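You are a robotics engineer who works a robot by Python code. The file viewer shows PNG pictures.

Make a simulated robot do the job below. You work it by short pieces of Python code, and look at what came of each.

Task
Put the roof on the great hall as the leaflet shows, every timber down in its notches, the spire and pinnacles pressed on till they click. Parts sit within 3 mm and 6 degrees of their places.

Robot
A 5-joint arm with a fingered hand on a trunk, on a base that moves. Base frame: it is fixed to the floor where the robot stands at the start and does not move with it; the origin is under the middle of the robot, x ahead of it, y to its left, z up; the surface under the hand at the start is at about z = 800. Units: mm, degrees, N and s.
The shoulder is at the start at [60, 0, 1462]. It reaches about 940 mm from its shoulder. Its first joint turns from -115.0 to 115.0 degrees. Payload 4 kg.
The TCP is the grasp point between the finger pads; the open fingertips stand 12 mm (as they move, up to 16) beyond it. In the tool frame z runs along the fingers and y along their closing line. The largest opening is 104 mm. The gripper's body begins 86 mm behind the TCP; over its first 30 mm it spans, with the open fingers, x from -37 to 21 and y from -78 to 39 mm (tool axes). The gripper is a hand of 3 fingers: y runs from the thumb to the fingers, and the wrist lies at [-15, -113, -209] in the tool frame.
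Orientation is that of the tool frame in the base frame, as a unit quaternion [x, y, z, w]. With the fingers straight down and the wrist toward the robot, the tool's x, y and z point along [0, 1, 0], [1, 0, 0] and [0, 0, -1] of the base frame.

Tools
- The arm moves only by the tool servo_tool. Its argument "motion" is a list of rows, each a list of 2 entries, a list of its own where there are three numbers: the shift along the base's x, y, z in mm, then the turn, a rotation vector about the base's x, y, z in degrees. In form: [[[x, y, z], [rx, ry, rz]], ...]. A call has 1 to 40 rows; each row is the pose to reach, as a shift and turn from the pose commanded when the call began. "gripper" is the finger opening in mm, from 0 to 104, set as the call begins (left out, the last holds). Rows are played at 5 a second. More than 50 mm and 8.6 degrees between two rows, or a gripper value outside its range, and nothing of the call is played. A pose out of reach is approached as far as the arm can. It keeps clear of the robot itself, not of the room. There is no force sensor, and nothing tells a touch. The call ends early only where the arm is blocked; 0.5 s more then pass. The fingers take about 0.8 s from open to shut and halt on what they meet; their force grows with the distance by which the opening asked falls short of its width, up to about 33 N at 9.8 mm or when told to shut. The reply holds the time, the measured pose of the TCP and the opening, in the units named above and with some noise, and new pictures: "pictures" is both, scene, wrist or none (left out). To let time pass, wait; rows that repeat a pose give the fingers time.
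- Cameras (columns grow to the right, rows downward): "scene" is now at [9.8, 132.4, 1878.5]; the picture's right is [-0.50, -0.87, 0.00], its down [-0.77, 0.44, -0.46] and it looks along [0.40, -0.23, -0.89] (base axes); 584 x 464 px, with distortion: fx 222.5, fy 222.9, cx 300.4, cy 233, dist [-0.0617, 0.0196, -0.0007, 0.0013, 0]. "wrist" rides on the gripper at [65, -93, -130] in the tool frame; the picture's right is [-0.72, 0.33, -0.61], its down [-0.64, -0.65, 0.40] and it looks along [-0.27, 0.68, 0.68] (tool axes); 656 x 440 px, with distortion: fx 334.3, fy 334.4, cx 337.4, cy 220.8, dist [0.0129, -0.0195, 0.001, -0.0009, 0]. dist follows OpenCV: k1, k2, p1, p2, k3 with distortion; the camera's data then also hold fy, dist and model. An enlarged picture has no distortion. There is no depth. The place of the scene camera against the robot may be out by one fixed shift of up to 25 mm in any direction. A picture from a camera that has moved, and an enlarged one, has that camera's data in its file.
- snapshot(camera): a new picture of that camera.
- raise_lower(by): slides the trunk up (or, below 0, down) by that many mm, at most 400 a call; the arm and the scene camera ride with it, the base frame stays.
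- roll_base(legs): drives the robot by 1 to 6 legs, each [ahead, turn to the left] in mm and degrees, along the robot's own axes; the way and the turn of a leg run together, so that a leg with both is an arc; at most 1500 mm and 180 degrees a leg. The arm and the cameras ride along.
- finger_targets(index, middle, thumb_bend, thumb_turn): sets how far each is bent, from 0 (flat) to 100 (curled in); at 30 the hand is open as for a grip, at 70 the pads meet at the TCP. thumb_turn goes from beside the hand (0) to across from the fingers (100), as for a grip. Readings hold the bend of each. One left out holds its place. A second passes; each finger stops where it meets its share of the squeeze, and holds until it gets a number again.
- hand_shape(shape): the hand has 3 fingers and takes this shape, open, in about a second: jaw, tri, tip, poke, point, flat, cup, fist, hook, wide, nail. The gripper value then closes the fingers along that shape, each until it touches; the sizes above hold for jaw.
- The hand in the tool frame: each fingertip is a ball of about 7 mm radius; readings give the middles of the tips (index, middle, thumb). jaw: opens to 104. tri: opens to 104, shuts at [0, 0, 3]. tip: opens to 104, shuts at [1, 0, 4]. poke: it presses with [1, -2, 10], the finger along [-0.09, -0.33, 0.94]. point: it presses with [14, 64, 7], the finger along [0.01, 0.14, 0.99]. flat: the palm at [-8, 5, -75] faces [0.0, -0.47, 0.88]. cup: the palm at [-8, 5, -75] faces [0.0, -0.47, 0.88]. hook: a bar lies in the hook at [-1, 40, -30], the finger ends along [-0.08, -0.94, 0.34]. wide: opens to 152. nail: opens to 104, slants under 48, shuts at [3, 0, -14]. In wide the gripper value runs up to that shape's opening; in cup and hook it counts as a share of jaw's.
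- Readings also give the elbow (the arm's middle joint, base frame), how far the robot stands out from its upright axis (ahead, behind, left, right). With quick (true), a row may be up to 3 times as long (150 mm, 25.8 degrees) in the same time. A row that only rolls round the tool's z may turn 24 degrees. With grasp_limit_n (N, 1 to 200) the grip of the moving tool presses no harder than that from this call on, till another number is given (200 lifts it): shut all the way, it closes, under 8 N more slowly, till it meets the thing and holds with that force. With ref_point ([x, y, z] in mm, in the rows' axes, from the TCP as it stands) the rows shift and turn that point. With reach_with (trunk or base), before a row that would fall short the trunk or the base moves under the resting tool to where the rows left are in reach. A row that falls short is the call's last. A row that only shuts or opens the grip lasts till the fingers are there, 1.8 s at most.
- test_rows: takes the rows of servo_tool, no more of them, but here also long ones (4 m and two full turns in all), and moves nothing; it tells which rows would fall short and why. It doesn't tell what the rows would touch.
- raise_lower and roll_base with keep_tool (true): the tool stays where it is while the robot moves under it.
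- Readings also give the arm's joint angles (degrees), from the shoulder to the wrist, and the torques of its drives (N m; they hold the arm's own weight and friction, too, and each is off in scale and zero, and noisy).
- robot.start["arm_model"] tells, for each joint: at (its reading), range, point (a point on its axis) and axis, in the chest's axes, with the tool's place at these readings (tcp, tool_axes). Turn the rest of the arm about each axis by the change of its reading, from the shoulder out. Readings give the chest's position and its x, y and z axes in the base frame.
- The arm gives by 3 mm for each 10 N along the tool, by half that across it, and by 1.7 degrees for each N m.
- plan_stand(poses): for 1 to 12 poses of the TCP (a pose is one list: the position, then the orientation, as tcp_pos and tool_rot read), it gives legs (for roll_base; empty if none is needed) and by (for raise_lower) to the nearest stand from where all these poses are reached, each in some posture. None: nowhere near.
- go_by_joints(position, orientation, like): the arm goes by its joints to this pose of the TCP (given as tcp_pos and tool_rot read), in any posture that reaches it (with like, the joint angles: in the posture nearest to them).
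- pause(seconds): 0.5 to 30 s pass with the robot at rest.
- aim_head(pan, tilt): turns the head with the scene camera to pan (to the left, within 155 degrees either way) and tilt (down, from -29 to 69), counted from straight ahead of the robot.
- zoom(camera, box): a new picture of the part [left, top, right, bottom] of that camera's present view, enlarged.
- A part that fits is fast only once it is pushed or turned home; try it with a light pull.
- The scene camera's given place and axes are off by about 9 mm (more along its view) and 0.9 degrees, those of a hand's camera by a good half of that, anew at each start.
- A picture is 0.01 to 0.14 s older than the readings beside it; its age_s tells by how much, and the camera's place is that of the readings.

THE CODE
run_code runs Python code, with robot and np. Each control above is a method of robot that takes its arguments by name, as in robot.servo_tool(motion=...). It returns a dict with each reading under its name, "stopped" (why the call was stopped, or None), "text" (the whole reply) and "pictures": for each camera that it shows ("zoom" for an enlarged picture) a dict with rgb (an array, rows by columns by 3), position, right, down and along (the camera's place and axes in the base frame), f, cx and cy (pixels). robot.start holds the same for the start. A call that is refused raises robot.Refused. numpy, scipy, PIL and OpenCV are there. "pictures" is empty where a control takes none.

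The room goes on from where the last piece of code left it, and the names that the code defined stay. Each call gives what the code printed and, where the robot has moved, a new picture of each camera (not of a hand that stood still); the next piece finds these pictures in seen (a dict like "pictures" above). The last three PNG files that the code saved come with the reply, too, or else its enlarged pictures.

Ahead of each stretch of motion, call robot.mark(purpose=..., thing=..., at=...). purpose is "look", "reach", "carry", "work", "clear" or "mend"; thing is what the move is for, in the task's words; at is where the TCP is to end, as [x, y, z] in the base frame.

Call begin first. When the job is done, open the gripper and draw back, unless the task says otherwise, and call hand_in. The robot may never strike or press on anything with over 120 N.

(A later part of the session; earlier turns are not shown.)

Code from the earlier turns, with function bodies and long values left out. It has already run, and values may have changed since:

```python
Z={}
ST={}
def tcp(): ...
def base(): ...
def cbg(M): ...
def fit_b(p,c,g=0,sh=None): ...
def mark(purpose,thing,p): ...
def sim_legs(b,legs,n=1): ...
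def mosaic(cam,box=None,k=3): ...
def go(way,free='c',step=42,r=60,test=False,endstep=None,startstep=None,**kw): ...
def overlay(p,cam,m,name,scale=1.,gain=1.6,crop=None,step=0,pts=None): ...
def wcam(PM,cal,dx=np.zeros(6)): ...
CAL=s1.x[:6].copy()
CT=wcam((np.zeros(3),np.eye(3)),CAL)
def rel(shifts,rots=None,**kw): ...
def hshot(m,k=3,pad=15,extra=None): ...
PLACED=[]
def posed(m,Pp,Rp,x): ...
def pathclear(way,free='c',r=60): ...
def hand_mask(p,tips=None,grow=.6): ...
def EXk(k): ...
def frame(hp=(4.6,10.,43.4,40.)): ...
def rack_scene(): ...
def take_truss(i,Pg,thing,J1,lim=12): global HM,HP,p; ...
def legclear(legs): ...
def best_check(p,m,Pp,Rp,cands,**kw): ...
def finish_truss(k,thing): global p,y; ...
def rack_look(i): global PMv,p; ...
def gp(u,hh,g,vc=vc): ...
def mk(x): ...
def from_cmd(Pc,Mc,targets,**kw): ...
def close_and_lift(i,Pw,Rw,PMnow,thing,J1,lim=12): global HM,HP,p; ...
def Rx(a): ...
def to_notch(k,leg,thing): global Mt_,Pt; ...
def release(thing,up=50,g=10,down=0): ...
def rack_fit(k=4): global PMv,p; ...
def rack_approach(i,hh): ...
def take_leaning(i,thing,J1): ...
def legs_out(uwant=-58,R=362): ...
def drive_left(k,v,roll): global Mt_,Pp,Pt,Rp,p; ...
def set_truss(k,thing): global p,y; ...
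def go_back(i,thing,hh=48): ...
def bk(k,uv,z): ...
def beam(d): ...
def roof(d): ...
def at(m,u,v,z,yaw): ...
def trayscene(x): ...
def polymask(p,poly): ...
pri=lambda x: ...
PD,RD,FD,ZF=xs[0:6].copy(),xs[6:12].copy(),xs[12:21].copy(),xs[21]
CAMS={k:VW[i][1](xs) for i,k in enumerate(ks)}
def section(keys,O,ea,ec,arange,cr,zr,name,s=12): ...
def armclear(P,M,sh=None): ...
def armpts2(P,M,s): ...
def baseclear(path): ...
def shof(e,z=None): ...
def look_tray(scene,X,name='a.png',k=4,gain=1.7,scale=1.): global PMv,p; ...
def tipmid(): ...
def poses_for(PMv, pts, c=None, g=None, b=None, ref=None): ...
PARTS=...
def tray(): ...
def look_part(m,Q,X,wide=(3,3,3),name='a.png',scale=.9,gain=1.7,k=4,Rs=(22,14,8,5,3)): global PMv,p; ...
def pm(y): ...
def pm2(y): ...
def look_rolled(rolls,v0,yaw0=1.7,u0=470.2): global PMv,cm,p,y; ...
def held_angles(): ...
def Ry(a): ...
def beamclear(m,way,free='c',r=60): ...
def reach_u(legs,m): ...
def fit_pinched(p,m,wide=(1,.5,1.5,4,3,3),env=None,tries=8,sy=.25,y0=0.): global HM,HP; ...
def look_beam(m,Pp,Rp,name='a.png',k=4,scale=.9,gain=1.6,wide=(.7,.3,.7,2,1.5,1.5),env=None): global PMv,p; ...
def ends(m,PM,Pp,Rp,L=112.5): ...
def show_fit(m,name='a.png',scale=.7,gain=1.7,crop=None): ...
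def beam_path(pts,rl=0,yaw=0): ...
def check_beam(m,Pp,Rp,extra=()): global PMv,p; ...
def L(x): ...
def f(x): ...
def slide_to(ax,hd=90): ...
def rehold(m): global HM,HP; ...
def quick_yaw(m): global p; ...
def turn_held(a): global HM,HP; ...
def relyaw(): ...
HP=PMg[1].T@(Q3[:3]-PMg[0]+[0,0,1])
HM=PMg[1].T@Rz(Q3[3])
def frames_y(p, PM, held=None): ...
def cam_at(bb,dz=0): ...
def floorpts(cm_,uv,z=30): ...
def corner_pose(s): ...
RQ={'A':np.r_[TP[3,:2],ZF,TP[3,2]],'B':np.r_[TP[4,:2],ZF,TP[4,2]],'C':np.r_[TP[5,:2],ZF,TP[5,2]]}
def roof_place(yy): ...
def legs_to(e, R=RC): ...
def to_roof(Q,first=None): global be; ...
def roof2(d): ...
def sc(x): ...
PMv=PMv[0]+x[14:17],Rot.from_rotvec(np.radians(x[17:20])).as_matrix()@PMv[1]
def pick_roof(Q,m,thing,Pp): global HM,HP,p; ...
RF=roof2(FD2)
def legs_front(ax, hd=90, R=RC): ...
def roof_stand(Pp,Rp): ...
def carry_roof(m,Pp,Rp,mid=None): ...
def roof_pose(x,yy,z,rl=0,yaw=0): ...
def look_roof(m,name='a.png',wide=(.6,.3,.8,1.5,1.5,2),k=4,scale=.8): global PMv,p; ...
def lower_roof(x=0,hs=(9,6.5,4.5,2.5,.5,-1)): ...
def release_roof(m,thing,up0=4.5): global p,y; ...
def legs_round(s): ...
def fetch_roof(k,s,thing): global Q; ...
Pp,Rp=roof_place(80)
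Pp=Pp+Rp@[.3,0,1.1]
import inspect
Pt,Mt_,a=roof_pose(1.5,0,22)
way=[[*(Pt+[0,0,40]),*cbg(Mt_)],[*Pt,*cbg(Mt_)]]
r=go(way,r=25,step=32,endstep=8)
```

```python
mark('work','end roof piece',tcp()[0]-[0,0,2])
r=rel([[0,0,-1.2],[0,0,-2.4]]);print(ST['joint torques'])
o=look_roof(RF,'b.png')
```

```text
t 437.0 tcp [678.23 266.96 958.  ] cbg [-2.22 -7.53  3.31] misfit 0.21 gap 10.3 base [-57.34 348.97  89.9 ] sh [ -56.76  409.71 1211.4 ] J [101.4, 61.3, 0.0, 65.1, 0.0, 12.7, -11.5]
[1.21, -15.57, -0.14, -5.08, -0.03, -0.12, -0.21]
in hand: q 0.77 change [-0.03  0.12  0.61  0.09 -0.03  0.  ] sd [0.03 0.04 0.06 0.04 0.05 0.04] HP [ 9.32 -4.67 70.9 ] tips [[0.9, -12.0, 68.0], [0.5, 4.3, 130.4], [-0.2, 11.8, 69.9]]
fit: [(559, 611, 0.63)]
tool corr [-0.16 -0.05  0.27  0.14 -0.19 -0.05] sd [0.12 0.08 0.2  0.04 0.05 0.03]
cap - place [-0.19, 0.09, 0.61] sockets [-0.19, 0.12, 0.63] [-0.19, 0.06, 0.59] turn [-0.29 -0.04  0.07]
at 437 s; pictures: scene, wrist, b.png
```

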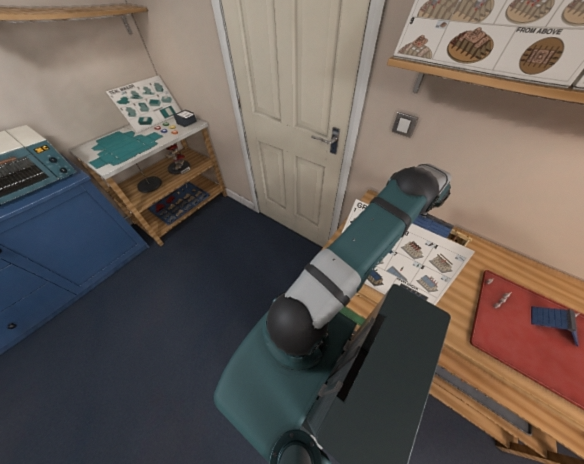

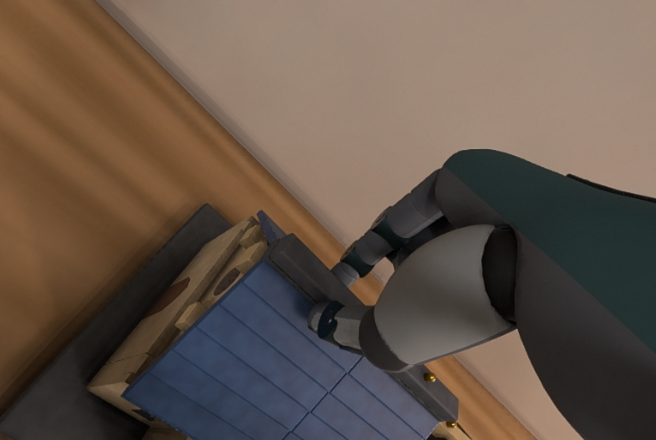

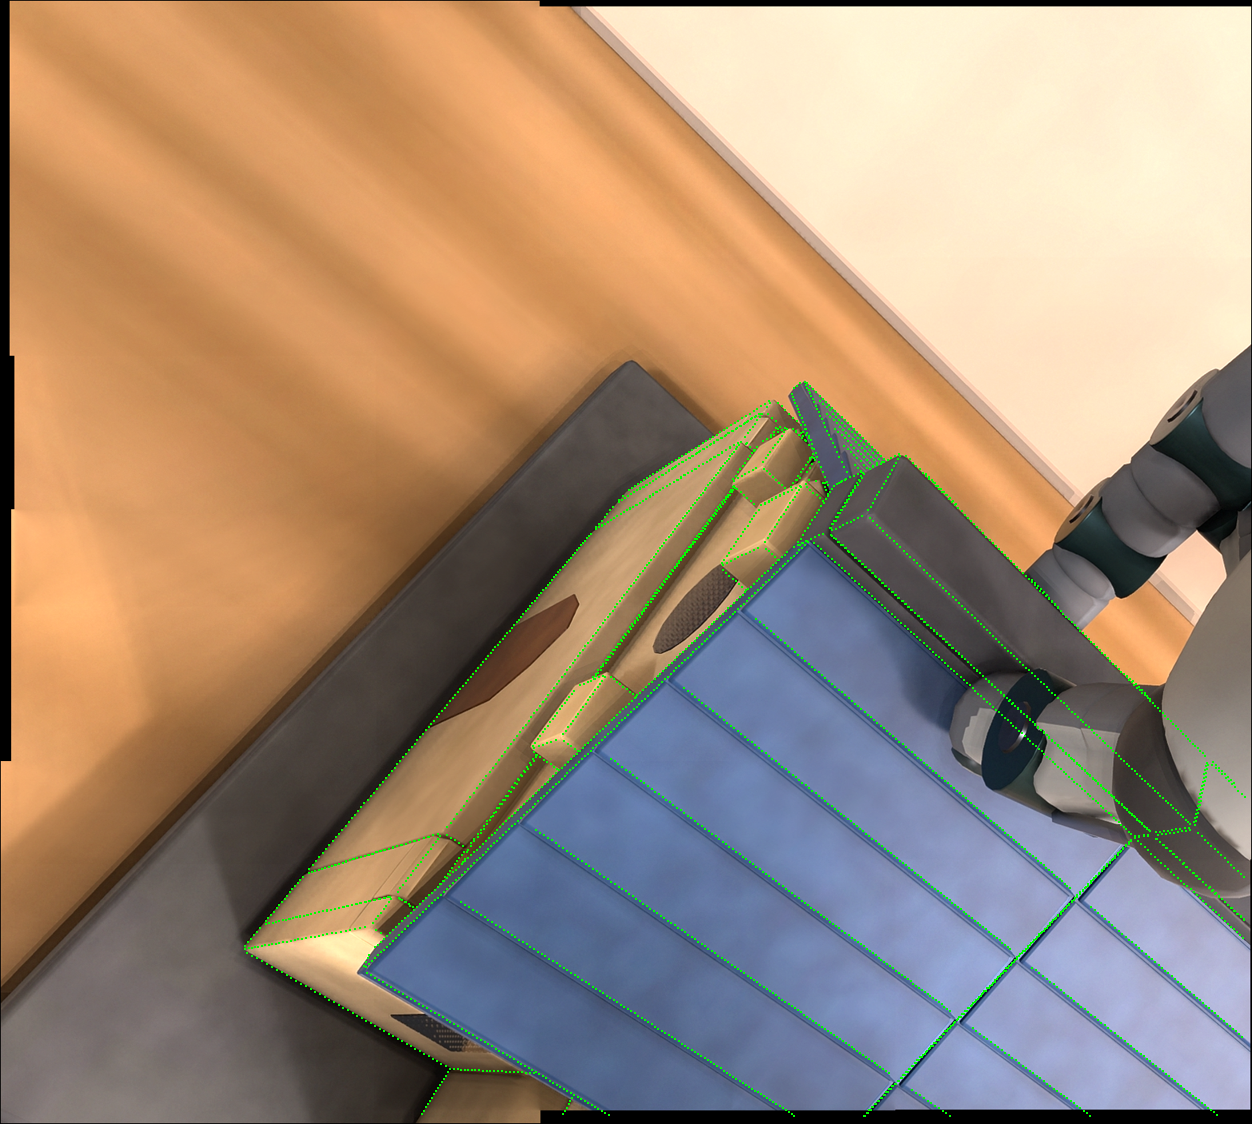

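```python
y=release_roof(RF,'end roof piece',up0=3.2)
```

```text
t 437.6 tcp [678.93 267.05 959.  ] cbg [-2.22 -7.62  3.24] misfit 0.05 gap 10.3 base [-57.34 348.97  89.9 ] sh [ -56.25  409.74 1211.3 ] J [101.4, 61.1, 0.0, 65.2, 0.0, 12.8, -11.5]
t 439.9 tcp [ 679.25  267.76 1004.2 ] cbg [-2.22 -7.62  3.24] misfit -0.03 gap 19.0 base [-57.34 348.97  89.9 ] sh [ -56.13  409.67 1211.31] J [101.4, 56.6, 0.0, 65.8, 0.0, 16.7, -11.5]
fit: [(595, 643, 0.59)]
fit: [(1279, 1290, 0.56)]
tool corr [ 0.16 -0.08 -0.29  0.13  0.32 -0.01] | part - place: shift [0.55 0.21 2.46] turn [-0.18 -0.2   0.22] sd [0.07 0.04 0.07 0.03 0.07 0.04]
cap [0.35 0.4  2.46]
at 440 s; pictures: scene, wrist, a.png
```

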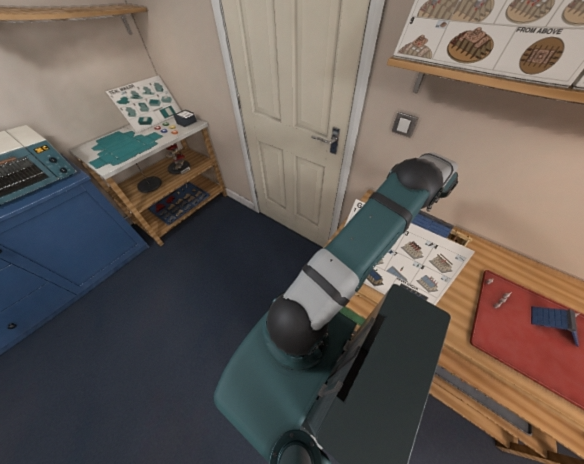

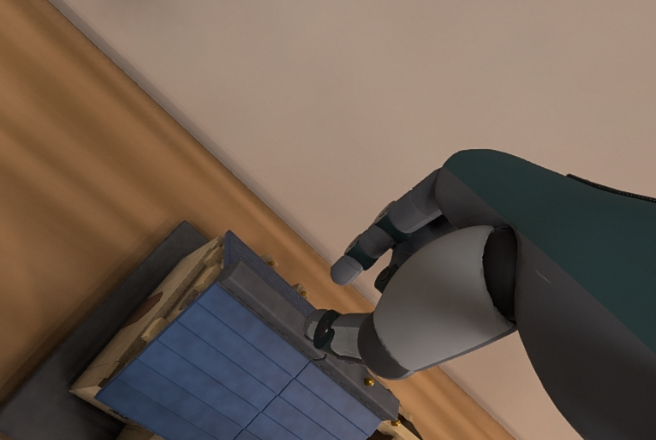

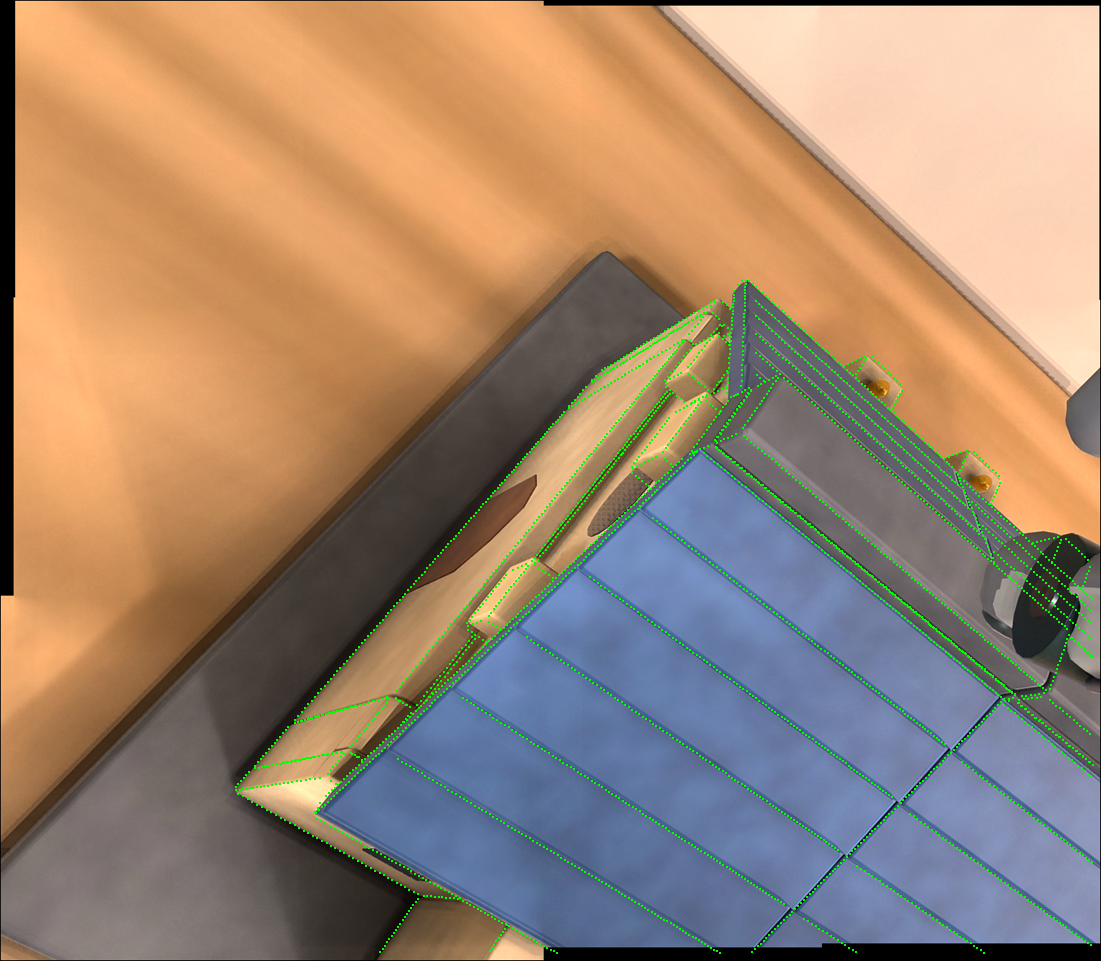

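```python
z=robot.zoom(camera='wrist',box=[230,320,390,430])['pictures']['zoom']
from PIL import Image
im=Image.fromarray(np.clip(z['rgb'].astype(float)*2.2,0,255).astype(np.uint8));im=im.resize((im.width*2,im.height*2),Image.LANCZOS);im.save('a.png')
z=robot.zoom(camera='wrist',box=[140,220,300,330])['pictures']['zoom']
im=Image.fromarray(np.clip(z['rgb'].astype(float)*2.2,0,255).astype(np.uint8));im=im.resize((im.width*2,im.height*2),Image.LANCZOS);im.save('b.png')
```

```text
at 440 s; pictures: a.png, b.png
```

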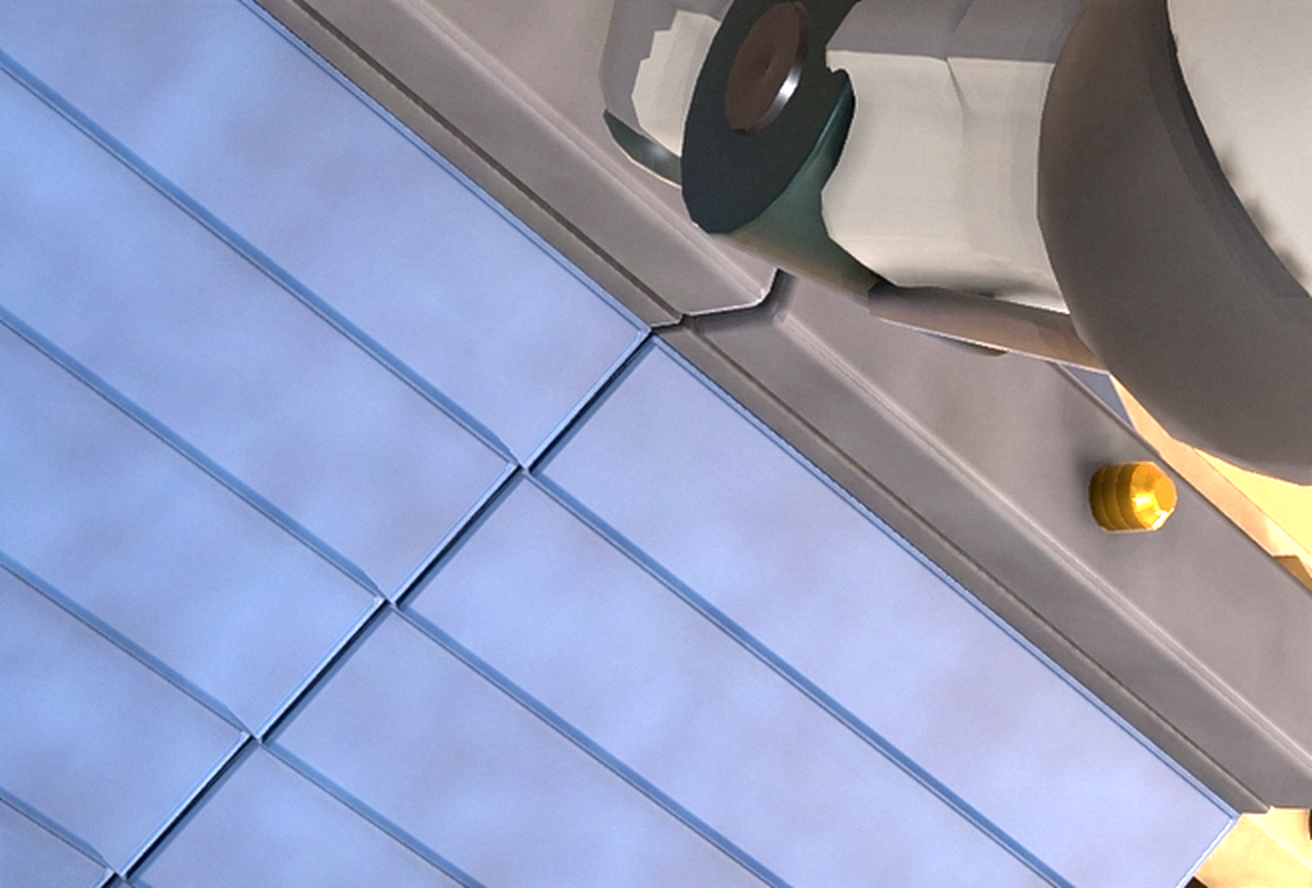

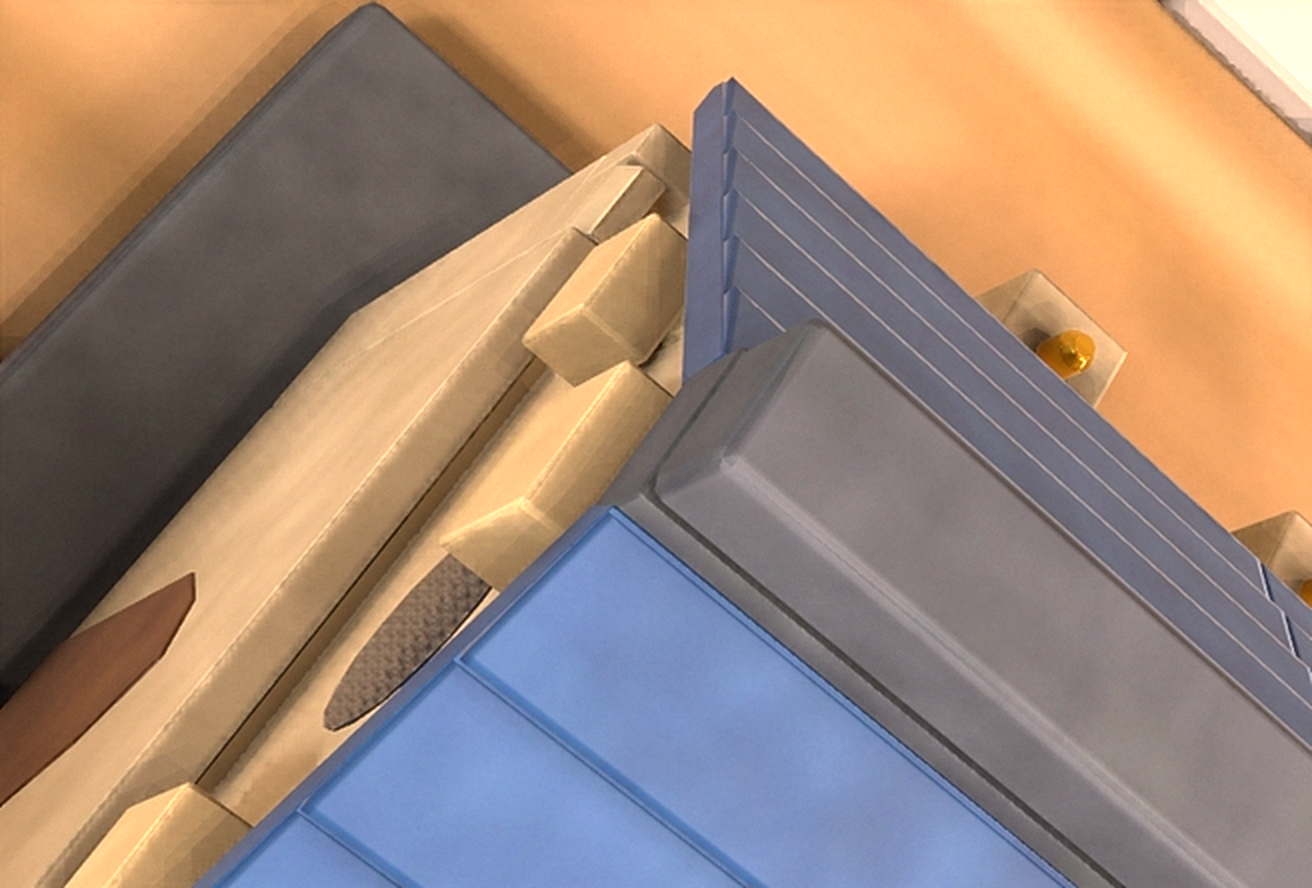

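```python
PLACED.append(posed(RF,Pp,Rp,np.array([0,0,.3,0,0,0.])));LEFTROOF=(Pp.copy(),Rp.copy())
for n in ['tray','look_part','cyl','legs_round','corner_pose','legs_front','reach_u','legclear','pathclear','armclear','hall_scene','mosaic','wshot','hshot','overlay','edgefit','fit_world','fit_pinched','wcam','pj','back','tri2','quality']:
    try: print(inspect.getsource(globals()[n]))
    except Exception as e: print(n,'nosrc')
print(PARTS.keys(),Z.keys(),CAMS.keys())
```

```text
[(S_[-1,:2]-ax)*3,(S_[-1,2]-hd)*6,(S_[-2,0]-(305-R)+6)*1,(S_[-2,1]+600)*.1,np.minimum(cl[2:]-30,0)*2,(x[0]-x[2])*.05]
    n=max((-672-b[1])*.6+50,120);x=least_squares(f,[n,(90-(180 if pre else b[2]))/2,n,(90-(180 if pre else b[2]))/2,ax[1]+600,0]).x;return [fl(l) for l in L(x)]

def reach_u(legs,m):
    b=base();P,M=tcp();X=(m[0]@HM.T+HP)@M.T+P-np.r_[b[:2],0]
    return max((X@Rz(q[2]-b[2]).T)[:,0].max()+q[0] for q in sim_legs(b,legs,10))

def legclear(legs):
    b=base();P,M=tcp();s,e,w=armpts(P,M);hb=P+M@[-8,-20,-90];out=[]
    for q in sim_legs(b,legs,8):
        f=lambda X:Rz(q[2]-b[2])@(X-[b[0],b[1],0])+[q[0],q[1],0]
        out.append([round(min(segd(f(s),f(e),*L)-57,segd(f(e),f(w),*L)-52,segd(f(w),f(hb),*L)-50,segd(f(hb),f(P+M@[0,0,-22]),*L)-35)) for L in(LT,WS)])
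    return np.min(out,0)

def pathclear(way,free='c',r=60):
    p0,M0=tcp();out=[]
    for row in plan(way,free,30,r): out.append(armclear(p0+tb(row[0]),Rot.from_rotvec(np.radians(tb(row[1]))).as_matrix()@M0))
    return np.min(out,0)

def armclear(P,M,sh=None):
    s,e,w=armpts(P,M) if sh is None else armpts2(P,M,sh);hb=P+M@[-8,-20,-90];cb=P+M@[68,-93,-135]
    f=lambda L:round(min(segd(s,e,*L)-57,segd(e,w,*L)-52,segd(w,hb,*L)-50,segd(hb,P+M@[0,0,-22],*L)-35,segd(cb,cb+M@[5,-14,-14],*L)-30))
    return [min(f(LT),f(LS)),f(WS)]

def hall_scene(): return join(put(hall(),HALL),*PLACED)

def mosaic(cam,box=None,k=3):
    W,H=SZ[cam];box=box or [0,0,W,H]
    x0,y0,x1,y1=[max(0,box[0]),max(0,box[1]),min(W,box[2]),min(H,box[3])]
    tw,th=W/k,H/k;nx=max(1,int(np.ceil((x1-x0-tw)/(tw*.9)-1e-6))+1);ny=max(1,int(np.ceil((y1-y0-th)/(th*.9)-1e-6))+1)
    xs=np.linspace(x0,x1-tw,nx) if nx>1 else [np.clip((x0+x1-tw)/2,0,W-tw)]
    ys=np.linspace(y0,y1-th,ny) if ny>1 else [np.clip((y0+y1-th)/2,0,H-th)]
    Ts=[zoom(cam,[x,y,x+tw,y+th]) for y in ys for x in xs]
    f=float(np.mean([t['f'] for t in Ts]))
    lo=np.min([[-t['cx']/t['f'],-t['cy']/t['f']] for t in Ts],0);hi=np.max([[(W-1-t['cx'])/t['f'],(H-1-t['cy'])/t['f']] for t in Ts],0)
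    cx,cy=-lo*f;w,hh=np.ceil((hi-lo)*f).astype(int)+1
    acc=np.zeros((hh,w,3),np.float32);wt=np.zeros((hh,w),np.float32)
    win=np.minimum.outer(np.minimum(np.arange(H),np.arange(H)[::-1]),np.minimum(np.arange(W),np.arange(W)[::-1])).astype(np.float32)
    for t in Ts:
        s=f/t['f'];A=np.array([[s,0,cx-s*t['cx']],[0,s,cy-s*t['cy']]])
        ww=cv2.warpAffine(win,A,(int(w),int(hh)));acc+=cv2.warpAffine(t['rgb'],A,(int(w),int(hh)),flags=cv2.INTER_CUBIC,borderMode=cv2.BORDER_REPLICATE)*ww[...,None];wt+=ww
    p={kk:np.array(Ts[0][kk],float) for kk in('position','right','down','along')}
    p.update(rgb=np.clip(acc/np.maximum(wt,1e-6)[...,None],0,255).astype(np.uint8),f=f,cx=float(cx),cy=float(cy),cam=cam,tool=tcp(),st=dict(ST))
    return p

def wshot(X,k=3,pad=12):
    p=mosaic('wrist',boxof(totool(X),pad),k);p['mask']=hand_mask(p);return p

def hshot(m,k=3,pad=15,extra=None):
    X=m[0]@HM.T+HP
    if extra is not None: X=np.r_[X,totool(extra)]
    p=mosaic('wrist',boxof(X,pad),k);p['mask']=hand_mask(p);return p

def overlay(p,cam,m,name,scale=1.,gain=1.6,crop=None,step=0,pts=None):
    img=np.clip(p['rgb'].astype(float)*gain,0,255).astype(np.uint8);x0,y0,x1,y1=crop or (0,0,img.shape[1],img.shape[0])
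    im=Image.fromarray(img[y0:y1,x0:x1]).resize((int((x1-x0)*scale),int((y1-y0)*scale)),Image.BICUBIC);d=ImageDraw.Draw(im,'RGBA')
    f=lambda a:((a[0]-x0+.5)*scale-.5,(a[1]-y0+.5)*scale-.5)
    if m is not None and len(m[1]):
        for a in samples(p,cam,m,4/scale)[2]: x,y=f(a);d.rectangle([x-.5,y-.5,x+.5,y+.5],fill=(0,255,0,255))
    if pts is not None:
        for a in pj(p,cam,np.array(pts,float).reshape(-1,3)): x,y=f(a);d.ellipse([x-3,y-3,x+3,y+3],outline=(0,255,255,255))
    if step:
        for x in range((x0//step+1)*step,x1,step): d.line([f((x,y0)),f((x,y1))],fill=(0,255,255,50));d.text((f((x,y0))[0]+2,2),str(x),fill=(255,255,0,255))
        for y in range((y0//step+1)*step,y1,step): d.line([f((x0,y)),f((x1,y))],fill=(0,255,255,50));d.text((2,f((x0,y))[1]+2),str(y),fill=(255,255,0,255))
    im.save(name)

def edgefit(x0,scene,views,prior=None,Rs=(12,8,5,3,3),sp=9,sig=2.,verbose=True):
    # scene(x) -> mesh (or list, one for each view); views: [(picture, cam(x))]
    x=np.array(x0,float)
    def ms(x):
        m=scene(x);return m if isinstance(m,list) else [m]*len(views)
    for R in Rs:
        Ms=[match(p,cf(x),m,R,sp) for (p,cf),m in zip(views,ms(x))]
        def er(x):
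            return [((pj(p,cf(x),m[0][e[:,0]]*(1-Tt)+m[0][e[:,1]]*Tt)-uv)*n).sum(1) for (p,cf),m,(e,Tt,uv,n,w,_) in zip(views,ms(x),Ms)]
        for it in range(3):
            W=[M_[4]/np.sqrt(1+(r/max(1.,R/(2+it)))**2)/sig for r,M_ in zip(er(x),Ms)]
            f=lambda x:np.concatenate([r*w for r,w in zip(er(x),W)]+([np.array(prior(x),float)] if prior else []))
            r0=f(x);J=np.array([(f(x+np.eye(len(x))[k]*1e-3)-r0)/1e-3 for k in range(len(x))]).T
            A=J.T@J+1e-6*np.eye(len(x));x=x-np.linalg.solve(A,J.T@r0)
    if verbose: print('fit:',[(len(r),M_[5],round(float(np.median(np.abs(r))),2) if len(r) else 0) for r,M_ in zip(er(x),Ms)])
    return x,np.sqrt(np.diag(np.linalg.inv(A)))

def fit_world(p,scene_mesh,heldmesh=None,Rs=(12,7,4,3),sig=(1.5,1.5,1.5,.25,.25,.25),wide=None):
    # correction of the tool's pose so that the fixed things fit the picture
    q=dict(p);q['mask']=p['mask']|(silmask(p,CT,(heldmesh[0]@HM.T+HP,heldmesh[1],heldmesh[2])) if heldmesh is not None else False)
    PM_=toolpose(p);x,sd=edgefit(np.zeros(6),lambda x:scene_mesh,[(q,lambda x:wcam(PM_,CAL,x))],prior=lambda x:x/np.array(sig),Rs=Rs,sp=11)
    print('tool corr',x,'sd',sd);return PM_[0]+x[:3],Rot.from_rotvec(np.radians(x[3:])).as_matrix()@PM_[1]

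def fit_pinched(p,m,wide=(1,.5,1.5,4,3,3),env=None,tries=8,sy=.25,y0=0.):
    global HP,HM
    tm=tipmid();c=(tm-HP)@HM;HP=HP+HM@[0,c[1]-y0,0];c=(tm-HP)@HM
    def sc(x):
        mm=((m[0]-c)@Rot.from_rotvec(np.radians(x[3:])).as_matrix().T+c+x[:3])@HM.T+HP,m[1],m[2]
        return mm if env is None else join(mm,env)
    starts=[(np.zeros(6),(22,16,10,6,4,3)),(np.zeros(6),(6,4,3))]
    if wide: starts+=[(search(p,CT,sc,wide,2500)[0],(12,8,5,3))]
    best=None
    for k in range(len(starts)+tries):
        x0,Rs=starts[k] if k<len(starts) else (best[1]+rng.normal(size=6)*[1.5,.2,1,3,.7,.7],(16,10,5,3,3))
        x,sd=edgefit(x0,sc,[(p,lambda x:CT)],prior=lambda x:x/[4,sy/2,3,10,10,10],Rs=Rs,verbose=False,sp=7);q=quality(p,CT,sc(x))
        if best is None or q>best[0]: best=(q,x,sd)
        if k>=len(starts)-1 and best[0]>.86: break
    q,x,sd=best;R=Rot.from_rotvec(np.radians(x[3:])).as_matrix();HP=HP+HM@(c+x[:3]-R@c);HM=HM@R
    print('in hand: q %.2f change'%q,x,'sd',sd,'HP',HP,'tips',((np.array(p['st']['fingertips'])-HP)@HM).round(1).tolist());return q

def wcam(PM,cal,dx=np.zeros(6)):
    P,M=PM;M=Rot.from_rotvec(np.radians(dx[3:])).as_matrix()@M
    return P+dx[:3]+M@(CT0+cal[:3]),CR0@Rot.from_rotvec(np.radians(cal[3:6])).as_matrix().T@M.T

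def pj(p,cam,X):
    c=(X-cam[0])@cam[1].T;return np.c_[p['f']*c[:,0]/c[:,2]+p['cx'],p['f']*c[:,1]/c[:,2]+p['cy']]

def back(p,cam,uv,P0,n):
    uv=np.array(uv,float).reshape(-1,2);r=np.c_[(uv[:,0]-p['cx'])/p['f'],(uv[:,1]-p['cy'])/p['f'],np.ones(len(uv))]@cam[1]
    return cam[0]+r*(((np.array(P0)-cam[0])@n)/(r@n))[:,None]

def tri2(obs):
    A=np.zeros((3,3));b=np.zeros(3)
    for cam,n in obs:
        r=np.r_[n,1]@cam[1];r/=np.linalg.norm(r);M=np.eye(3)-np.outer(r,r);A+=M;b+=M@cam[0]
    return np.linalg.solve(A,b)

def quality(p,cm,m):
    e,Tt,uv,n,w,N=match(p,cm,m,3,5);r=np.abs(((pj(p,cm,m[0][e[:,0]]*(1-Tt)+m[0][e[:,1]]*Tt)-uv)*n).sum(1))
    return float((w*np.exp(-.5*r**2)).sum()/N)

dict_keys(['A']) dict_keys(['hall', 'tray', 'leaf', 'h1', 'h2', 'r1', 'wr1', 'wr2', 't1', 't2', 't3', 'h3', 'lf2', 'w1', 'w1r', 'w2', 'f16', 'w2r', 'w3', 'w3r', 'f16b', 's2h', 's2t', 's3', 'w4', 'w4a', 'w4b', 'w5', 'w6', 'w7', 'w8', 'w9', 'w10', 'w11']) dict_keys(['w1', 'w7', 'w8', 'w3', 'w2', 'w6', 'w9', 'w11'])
at 440 s; pictures: none, as the robot has not moved
```

```python
p_=Z['w10'];print(p_['rgb'].shape,p_['f'],p_['tool'][0])
overlay(p_,None,None,'a.png',min(1,1800/p_['rgb'].shape[1]),gain=1.6,step=100)
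```

```text
(1153, 1106, 3) 1676.916666666667 [ 385.23 -500.76  960.  ]
at 440 s; pictures: a.png
```

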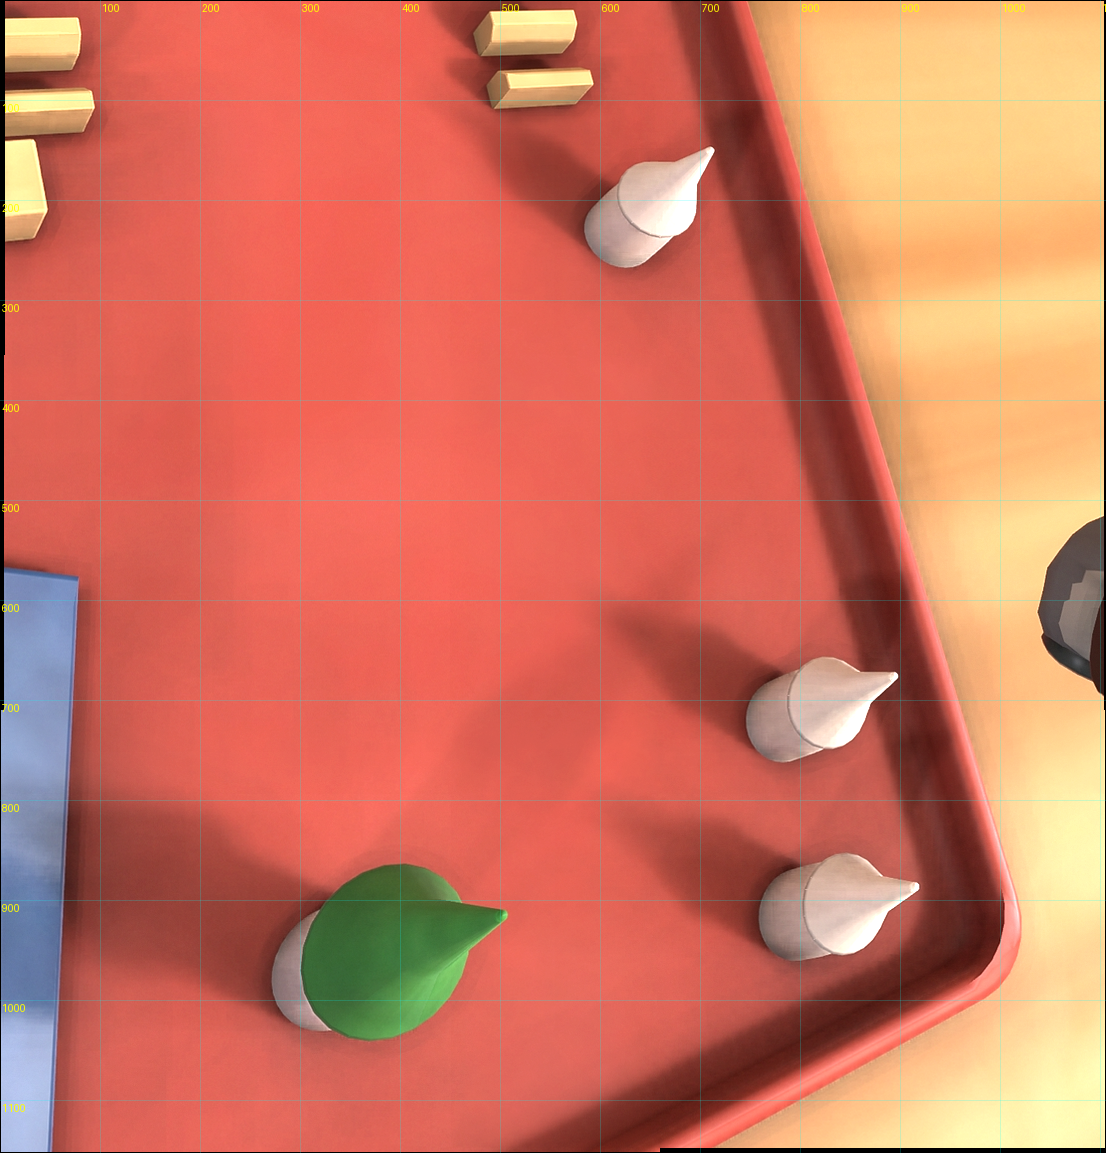

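```python
PARTS['dummy']=at(RF,3000,3000,ZF,0)
Q=RQ['A'];G=Q[:3]+[0,0,69.5];print(Q)
for s in (700,730,760,790,820):
    cp=corner_pose(s);be_=fit_b(G+[0,0,3.4],Q[3]+90,2.5,sh=shof(cp)) if 'sh' in inspect.signature(fit_b).parameters else None
    legs=legs_round(s);print(s,cp,be_,baseclear(sim_legs(base(),legs,6))[1:].min(),legclear(legs))
```

```text
[ 572.33 -313.77  805.27    0.89]
700 [  436.37 -1034.     180.  ] -13.406271276627479 35.99307699159277 [100 170]
730 [  466.37 -1034.     180.  ] -11.569929101641215 35.99307699159277 [100 142]
760 [  496.37 -1034.     180.  ] -9.744998011343815 35.99307699159277 [100 115]
790 [  526.37 -1034.     180.  ] -7.929769357120219 35.99307699159277 [100  89]
820 [  556.37 -1034.     180.  ] -6.122609966705708 12.623752506211758 [100  64]
at 440 s; pictures: none, as the robot has not moved
```

```python
fetch_roof('A',760,'end roof piece')
```

```text
[[-510.484, 0.189], [-510.484, -0.089], [-568.628, 90.0], [-191.372, 0.0]] [36. 36. 36. 37. 37. 36. 36. 36. 36. 36. 36. 36. 36. 36. 36. 36. 36. 36. 36. 36. 36. 36. 36. 36. 36.] [100 115] 726.8341265681111
t 451.0 tcp [ 584.68 -298.3  1003.1 ] cbg [87.12 -7.51  3.19] misfit 0.04 gap 19.0 base [  497.68 -1034.21   179.3 ] sh [  435.33 -1032.42  1210.39] J [101.4, 56.7, 0.0, 65.9, 0.0, 16.6, -11.5]
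[385 113]
t 452.2 tcp [ 571.26 -314.99  903.5 ] cbg [90.95 -9.98  2.44] misfit -0.28 gap 19.0 base [  497.59 -1034.24   179.3 ] sh [  435.52 -1032.37  1210.4 ] J [100.5, 64.5, 0.0, 68.6, 0.0, 6.5, -15.3]
-9.827144674906393 [[0.5, 17.3, 4.8], [-8.8, -4.6, -46.8], [0.4, -17.2, 2.4]] [1.25, -19.04, -0.18, -6.32, -0.03, -0.51, -0.15]
fit: [(681, 681, 0.38)]
corr [ 0.03 -0.08 -1.34 -0.68  0.08 -0.01 -0.1   0.23  0.17]
part [ 572.24 -313.54  805.27    1.06] tips in part [[0.4, 16.4, 92.8], [0.7, -6.9, 144.6], [0.0, -18.1, 94.2]] [90.96 -9.84  1.62]
at 452 s; pictures: scene, wrist, a.png
```

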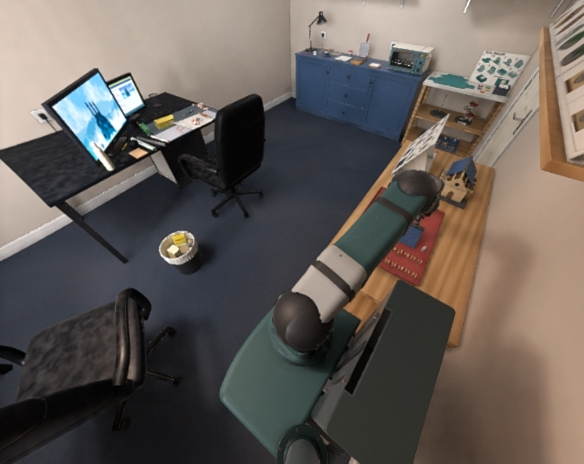

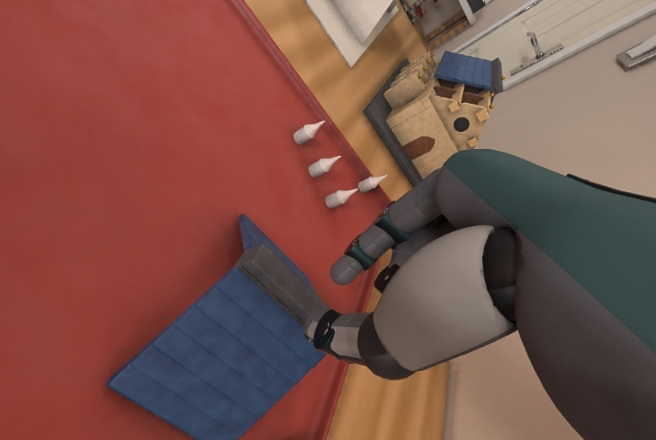

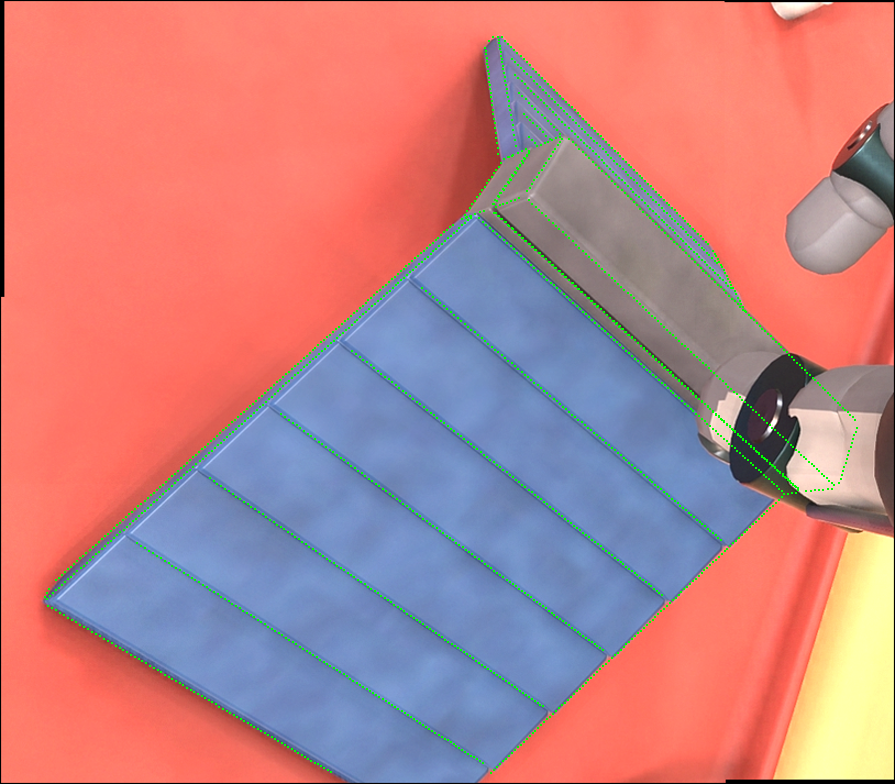

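```python
Z['w12']=mosaic('wrist',[280,105,400,220],6);CAMS['w12']=wcam(PMv,CAL)
overlay(Z['w12'],None,None,'b.png',1.5,gain=1.5,step=50)
Z['w12h']=mosaic('wrist',[355,40,515,190],6)
Pp,Rp=roof_place(-80);Pp=Pp+Rp@[.3,0,1.1]
pick_roof(Q,RF,'end roof piece',Pp)
```

```text
t 453.3 tcp [ 571.   -313.72  880.9 ] cbg [90.94 -9.76  2.41] misfit -0.00 gap 19.0 base [  497.68 -1034.21   179.3 ] sh [  435.52 -1032.37  1210.4 ] J [100.4, 67.6, 0.0, 66.7, 0.0, 5.3, -15.2]
[1.27, -18.94, -0.02, -6.47, -0.04, -0.5, -0.2]
t 456.4 tcp [ 570.88 -322.26  990.  ] cbg [90.94 -9.76  2.41] misfit 0.14 gap 11.6 base [  497.59 -1034.24   179.3 ] sh [  435.55 -1032.47  1210.41] J [100.4, 53.6, 0.0, 74.1, 0.0, 11.8, -15.2]
[[0.5, 10.4, 3.9], [-9.1, -2.6, -57.9], [-0.3, -13.1, 3.5]] [0.99, -18.43, -0.17, -7.58, -0.04, -0.5, -0.14]
in hand: q 0.58 change [-0.63  0.22 -2.08  0.67 -0.22  0.29] sd [0.07 0.08 0.13 0.07 0.09 0.07] HP [12.1  -4.39 73.81] tips [[0.6, -12.0, 71.4], [1.9, 3.5, 133.4], [-0.0, 11.6, 71.0]]
[-178.76   -0.18   -0.12] -359.7019614274401
at 456 s; pictures: scene, wrist, b.png, a.png
```

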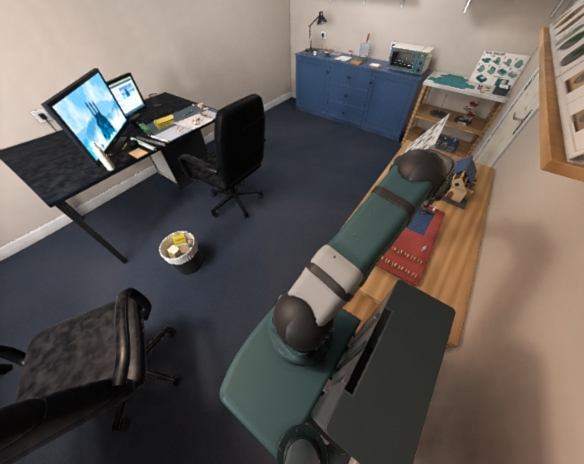

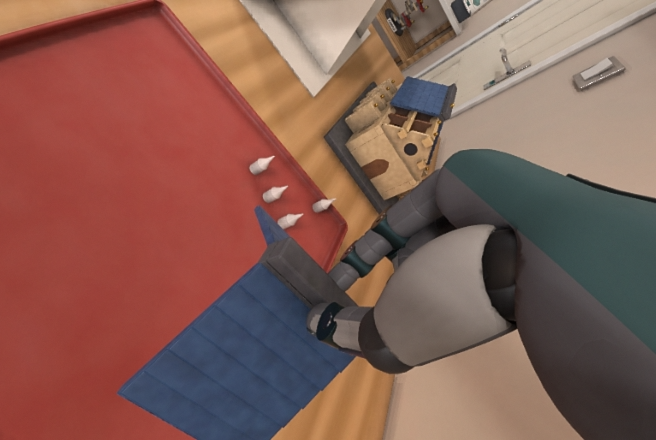

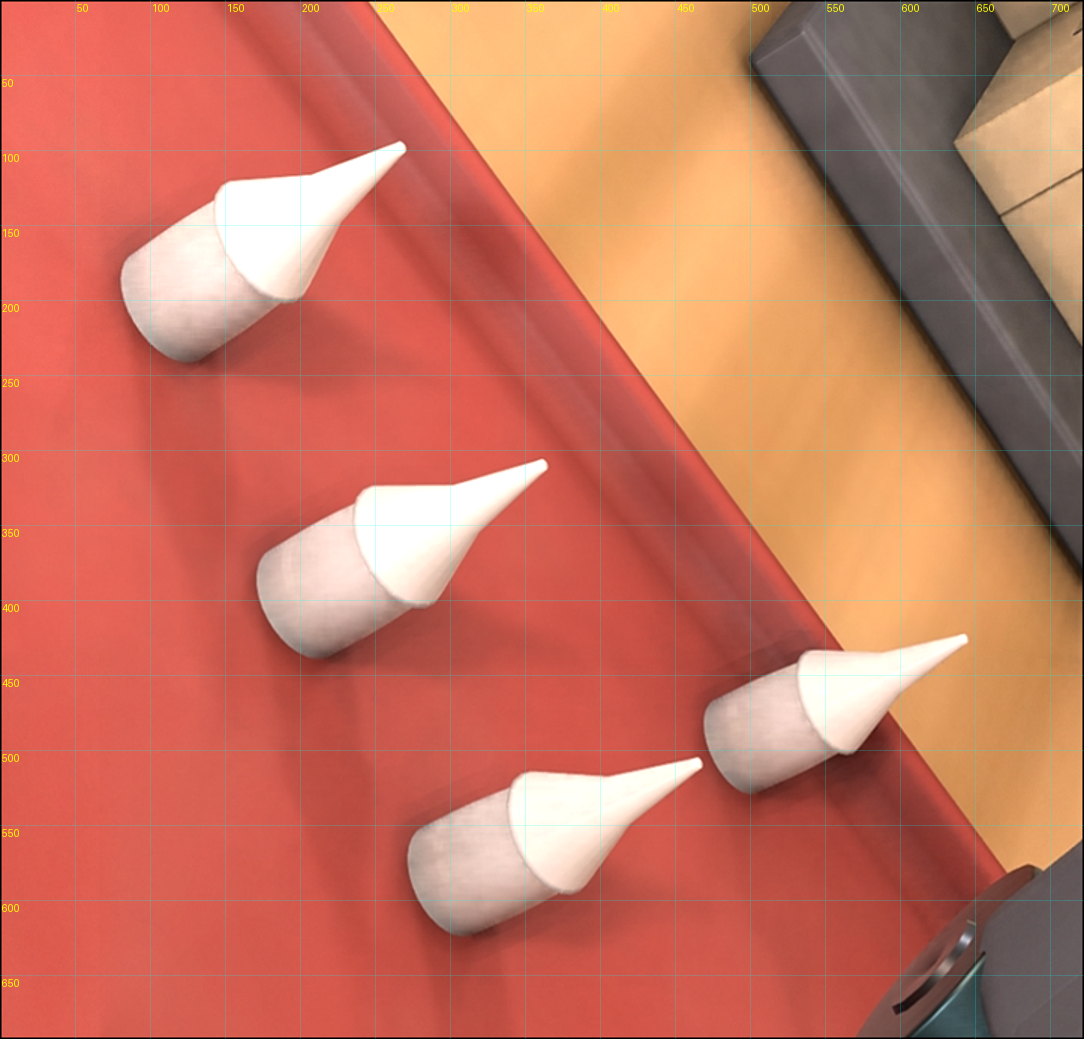

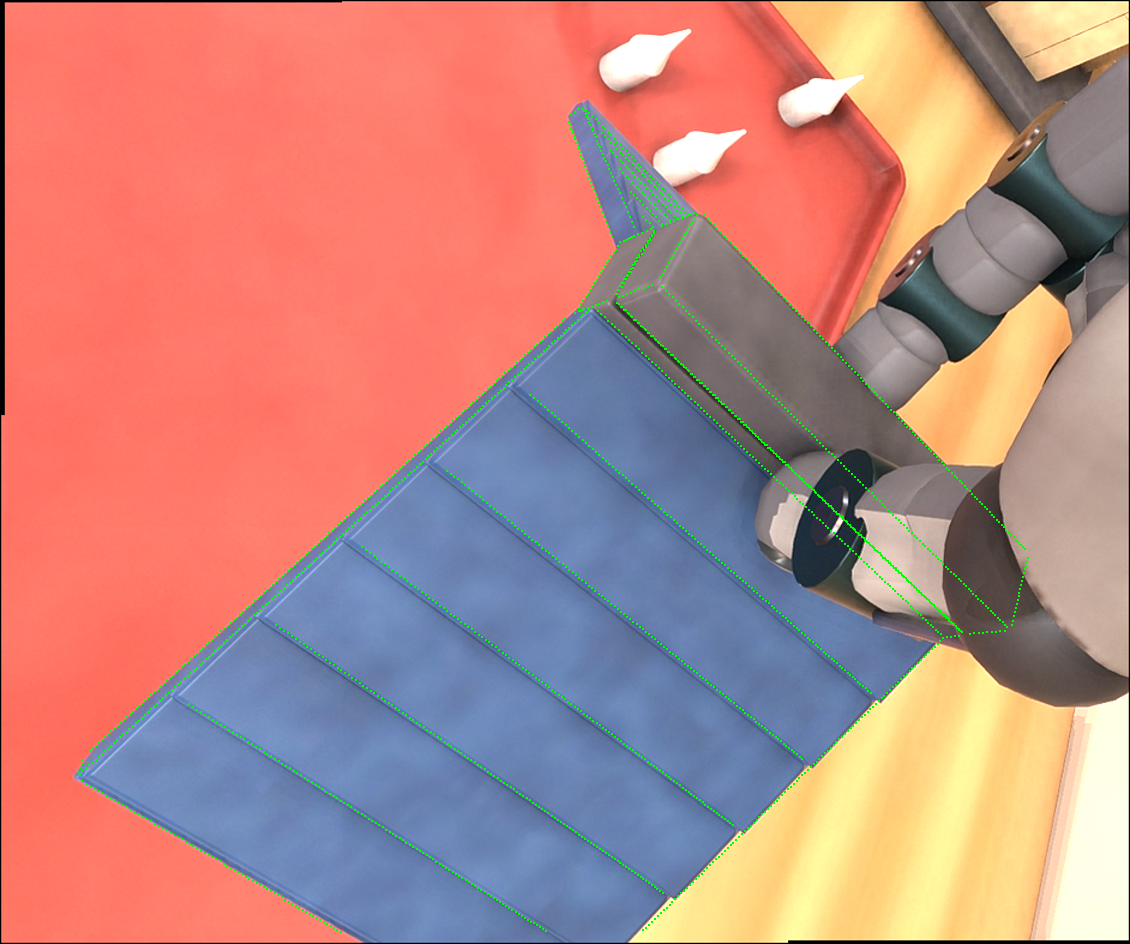

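```python
HP0,HM0=HP.copy(),HM.copy()
p=hshot(RF,4,pad=15)
res=[]
for dz in (0,1,2,3):
    HP=HP0+HM0@[0.3*dz,0,dz];HM=HM0.copy();q=fit_pinched(p,RF,wide=(.6,.3,.8,1.5,1.5,2),tries=4);res.append((q,HP.copy(),HM.copy()))
q,HP,HM=max(res,key=lambda a:a[0]);print(q,held_angles(),relyaw())
overlay(p,CT,(RF[0]@HM.T+HP,*RF[1:]),'a.png',1.,gain=2)
```

```text
in hand: q 0.58 change [ 0.12  0.95  0.24 -0.77 -0.16  0.34] sd [0.05 0.06 0.1  0.05 0.06 0.04] HP [12.38 -4.18 73.52] tips [[0.4, -12.7, 71.0], [1.9, 1.9, 133.1], [-0.1, 10.8, 70.9]]
in hand: q 0.55 change [-0.23  0.43 -0.58 -1.05  0.25  0.15] sd [0.05 0.05 0.09 0.04 0.07 0.06] HP [11.81 -3.33 73.47] tips [[0.5, -12.2, 70.8], [1.5, 2.2, 133.0], [-0.1, 11.3, 70.8]]
in hand: q 0.65 change [-0.36  0.54 -1.34 -0.93  0.03  0.38] sd [0.04 0.04 0.07 0.04 0.05 0.05] HP [12.19 -3.58 73.15] tips [[0.3, -12.3, 70.5], [1.6, 2.1, 132.7], [-0.2, 11.2, 70.5]]
in hand: q 0.58 change [-0.87  0.65 -3.22 -0.55 -0.11  0.29] sd [0.04 0.05 0.09 0.05 0.05 0.04] HP [12.3 -4.2 74. ] tips [[0.5, -12.4, 71.5], [2.0, 2.4, 133.6], [0.0, 11.1, 71.3]]
0.6468791045979199 [-178.38   -0.15   -1.05] -359.3219614274401
at 456 s; pictures: a.png
```

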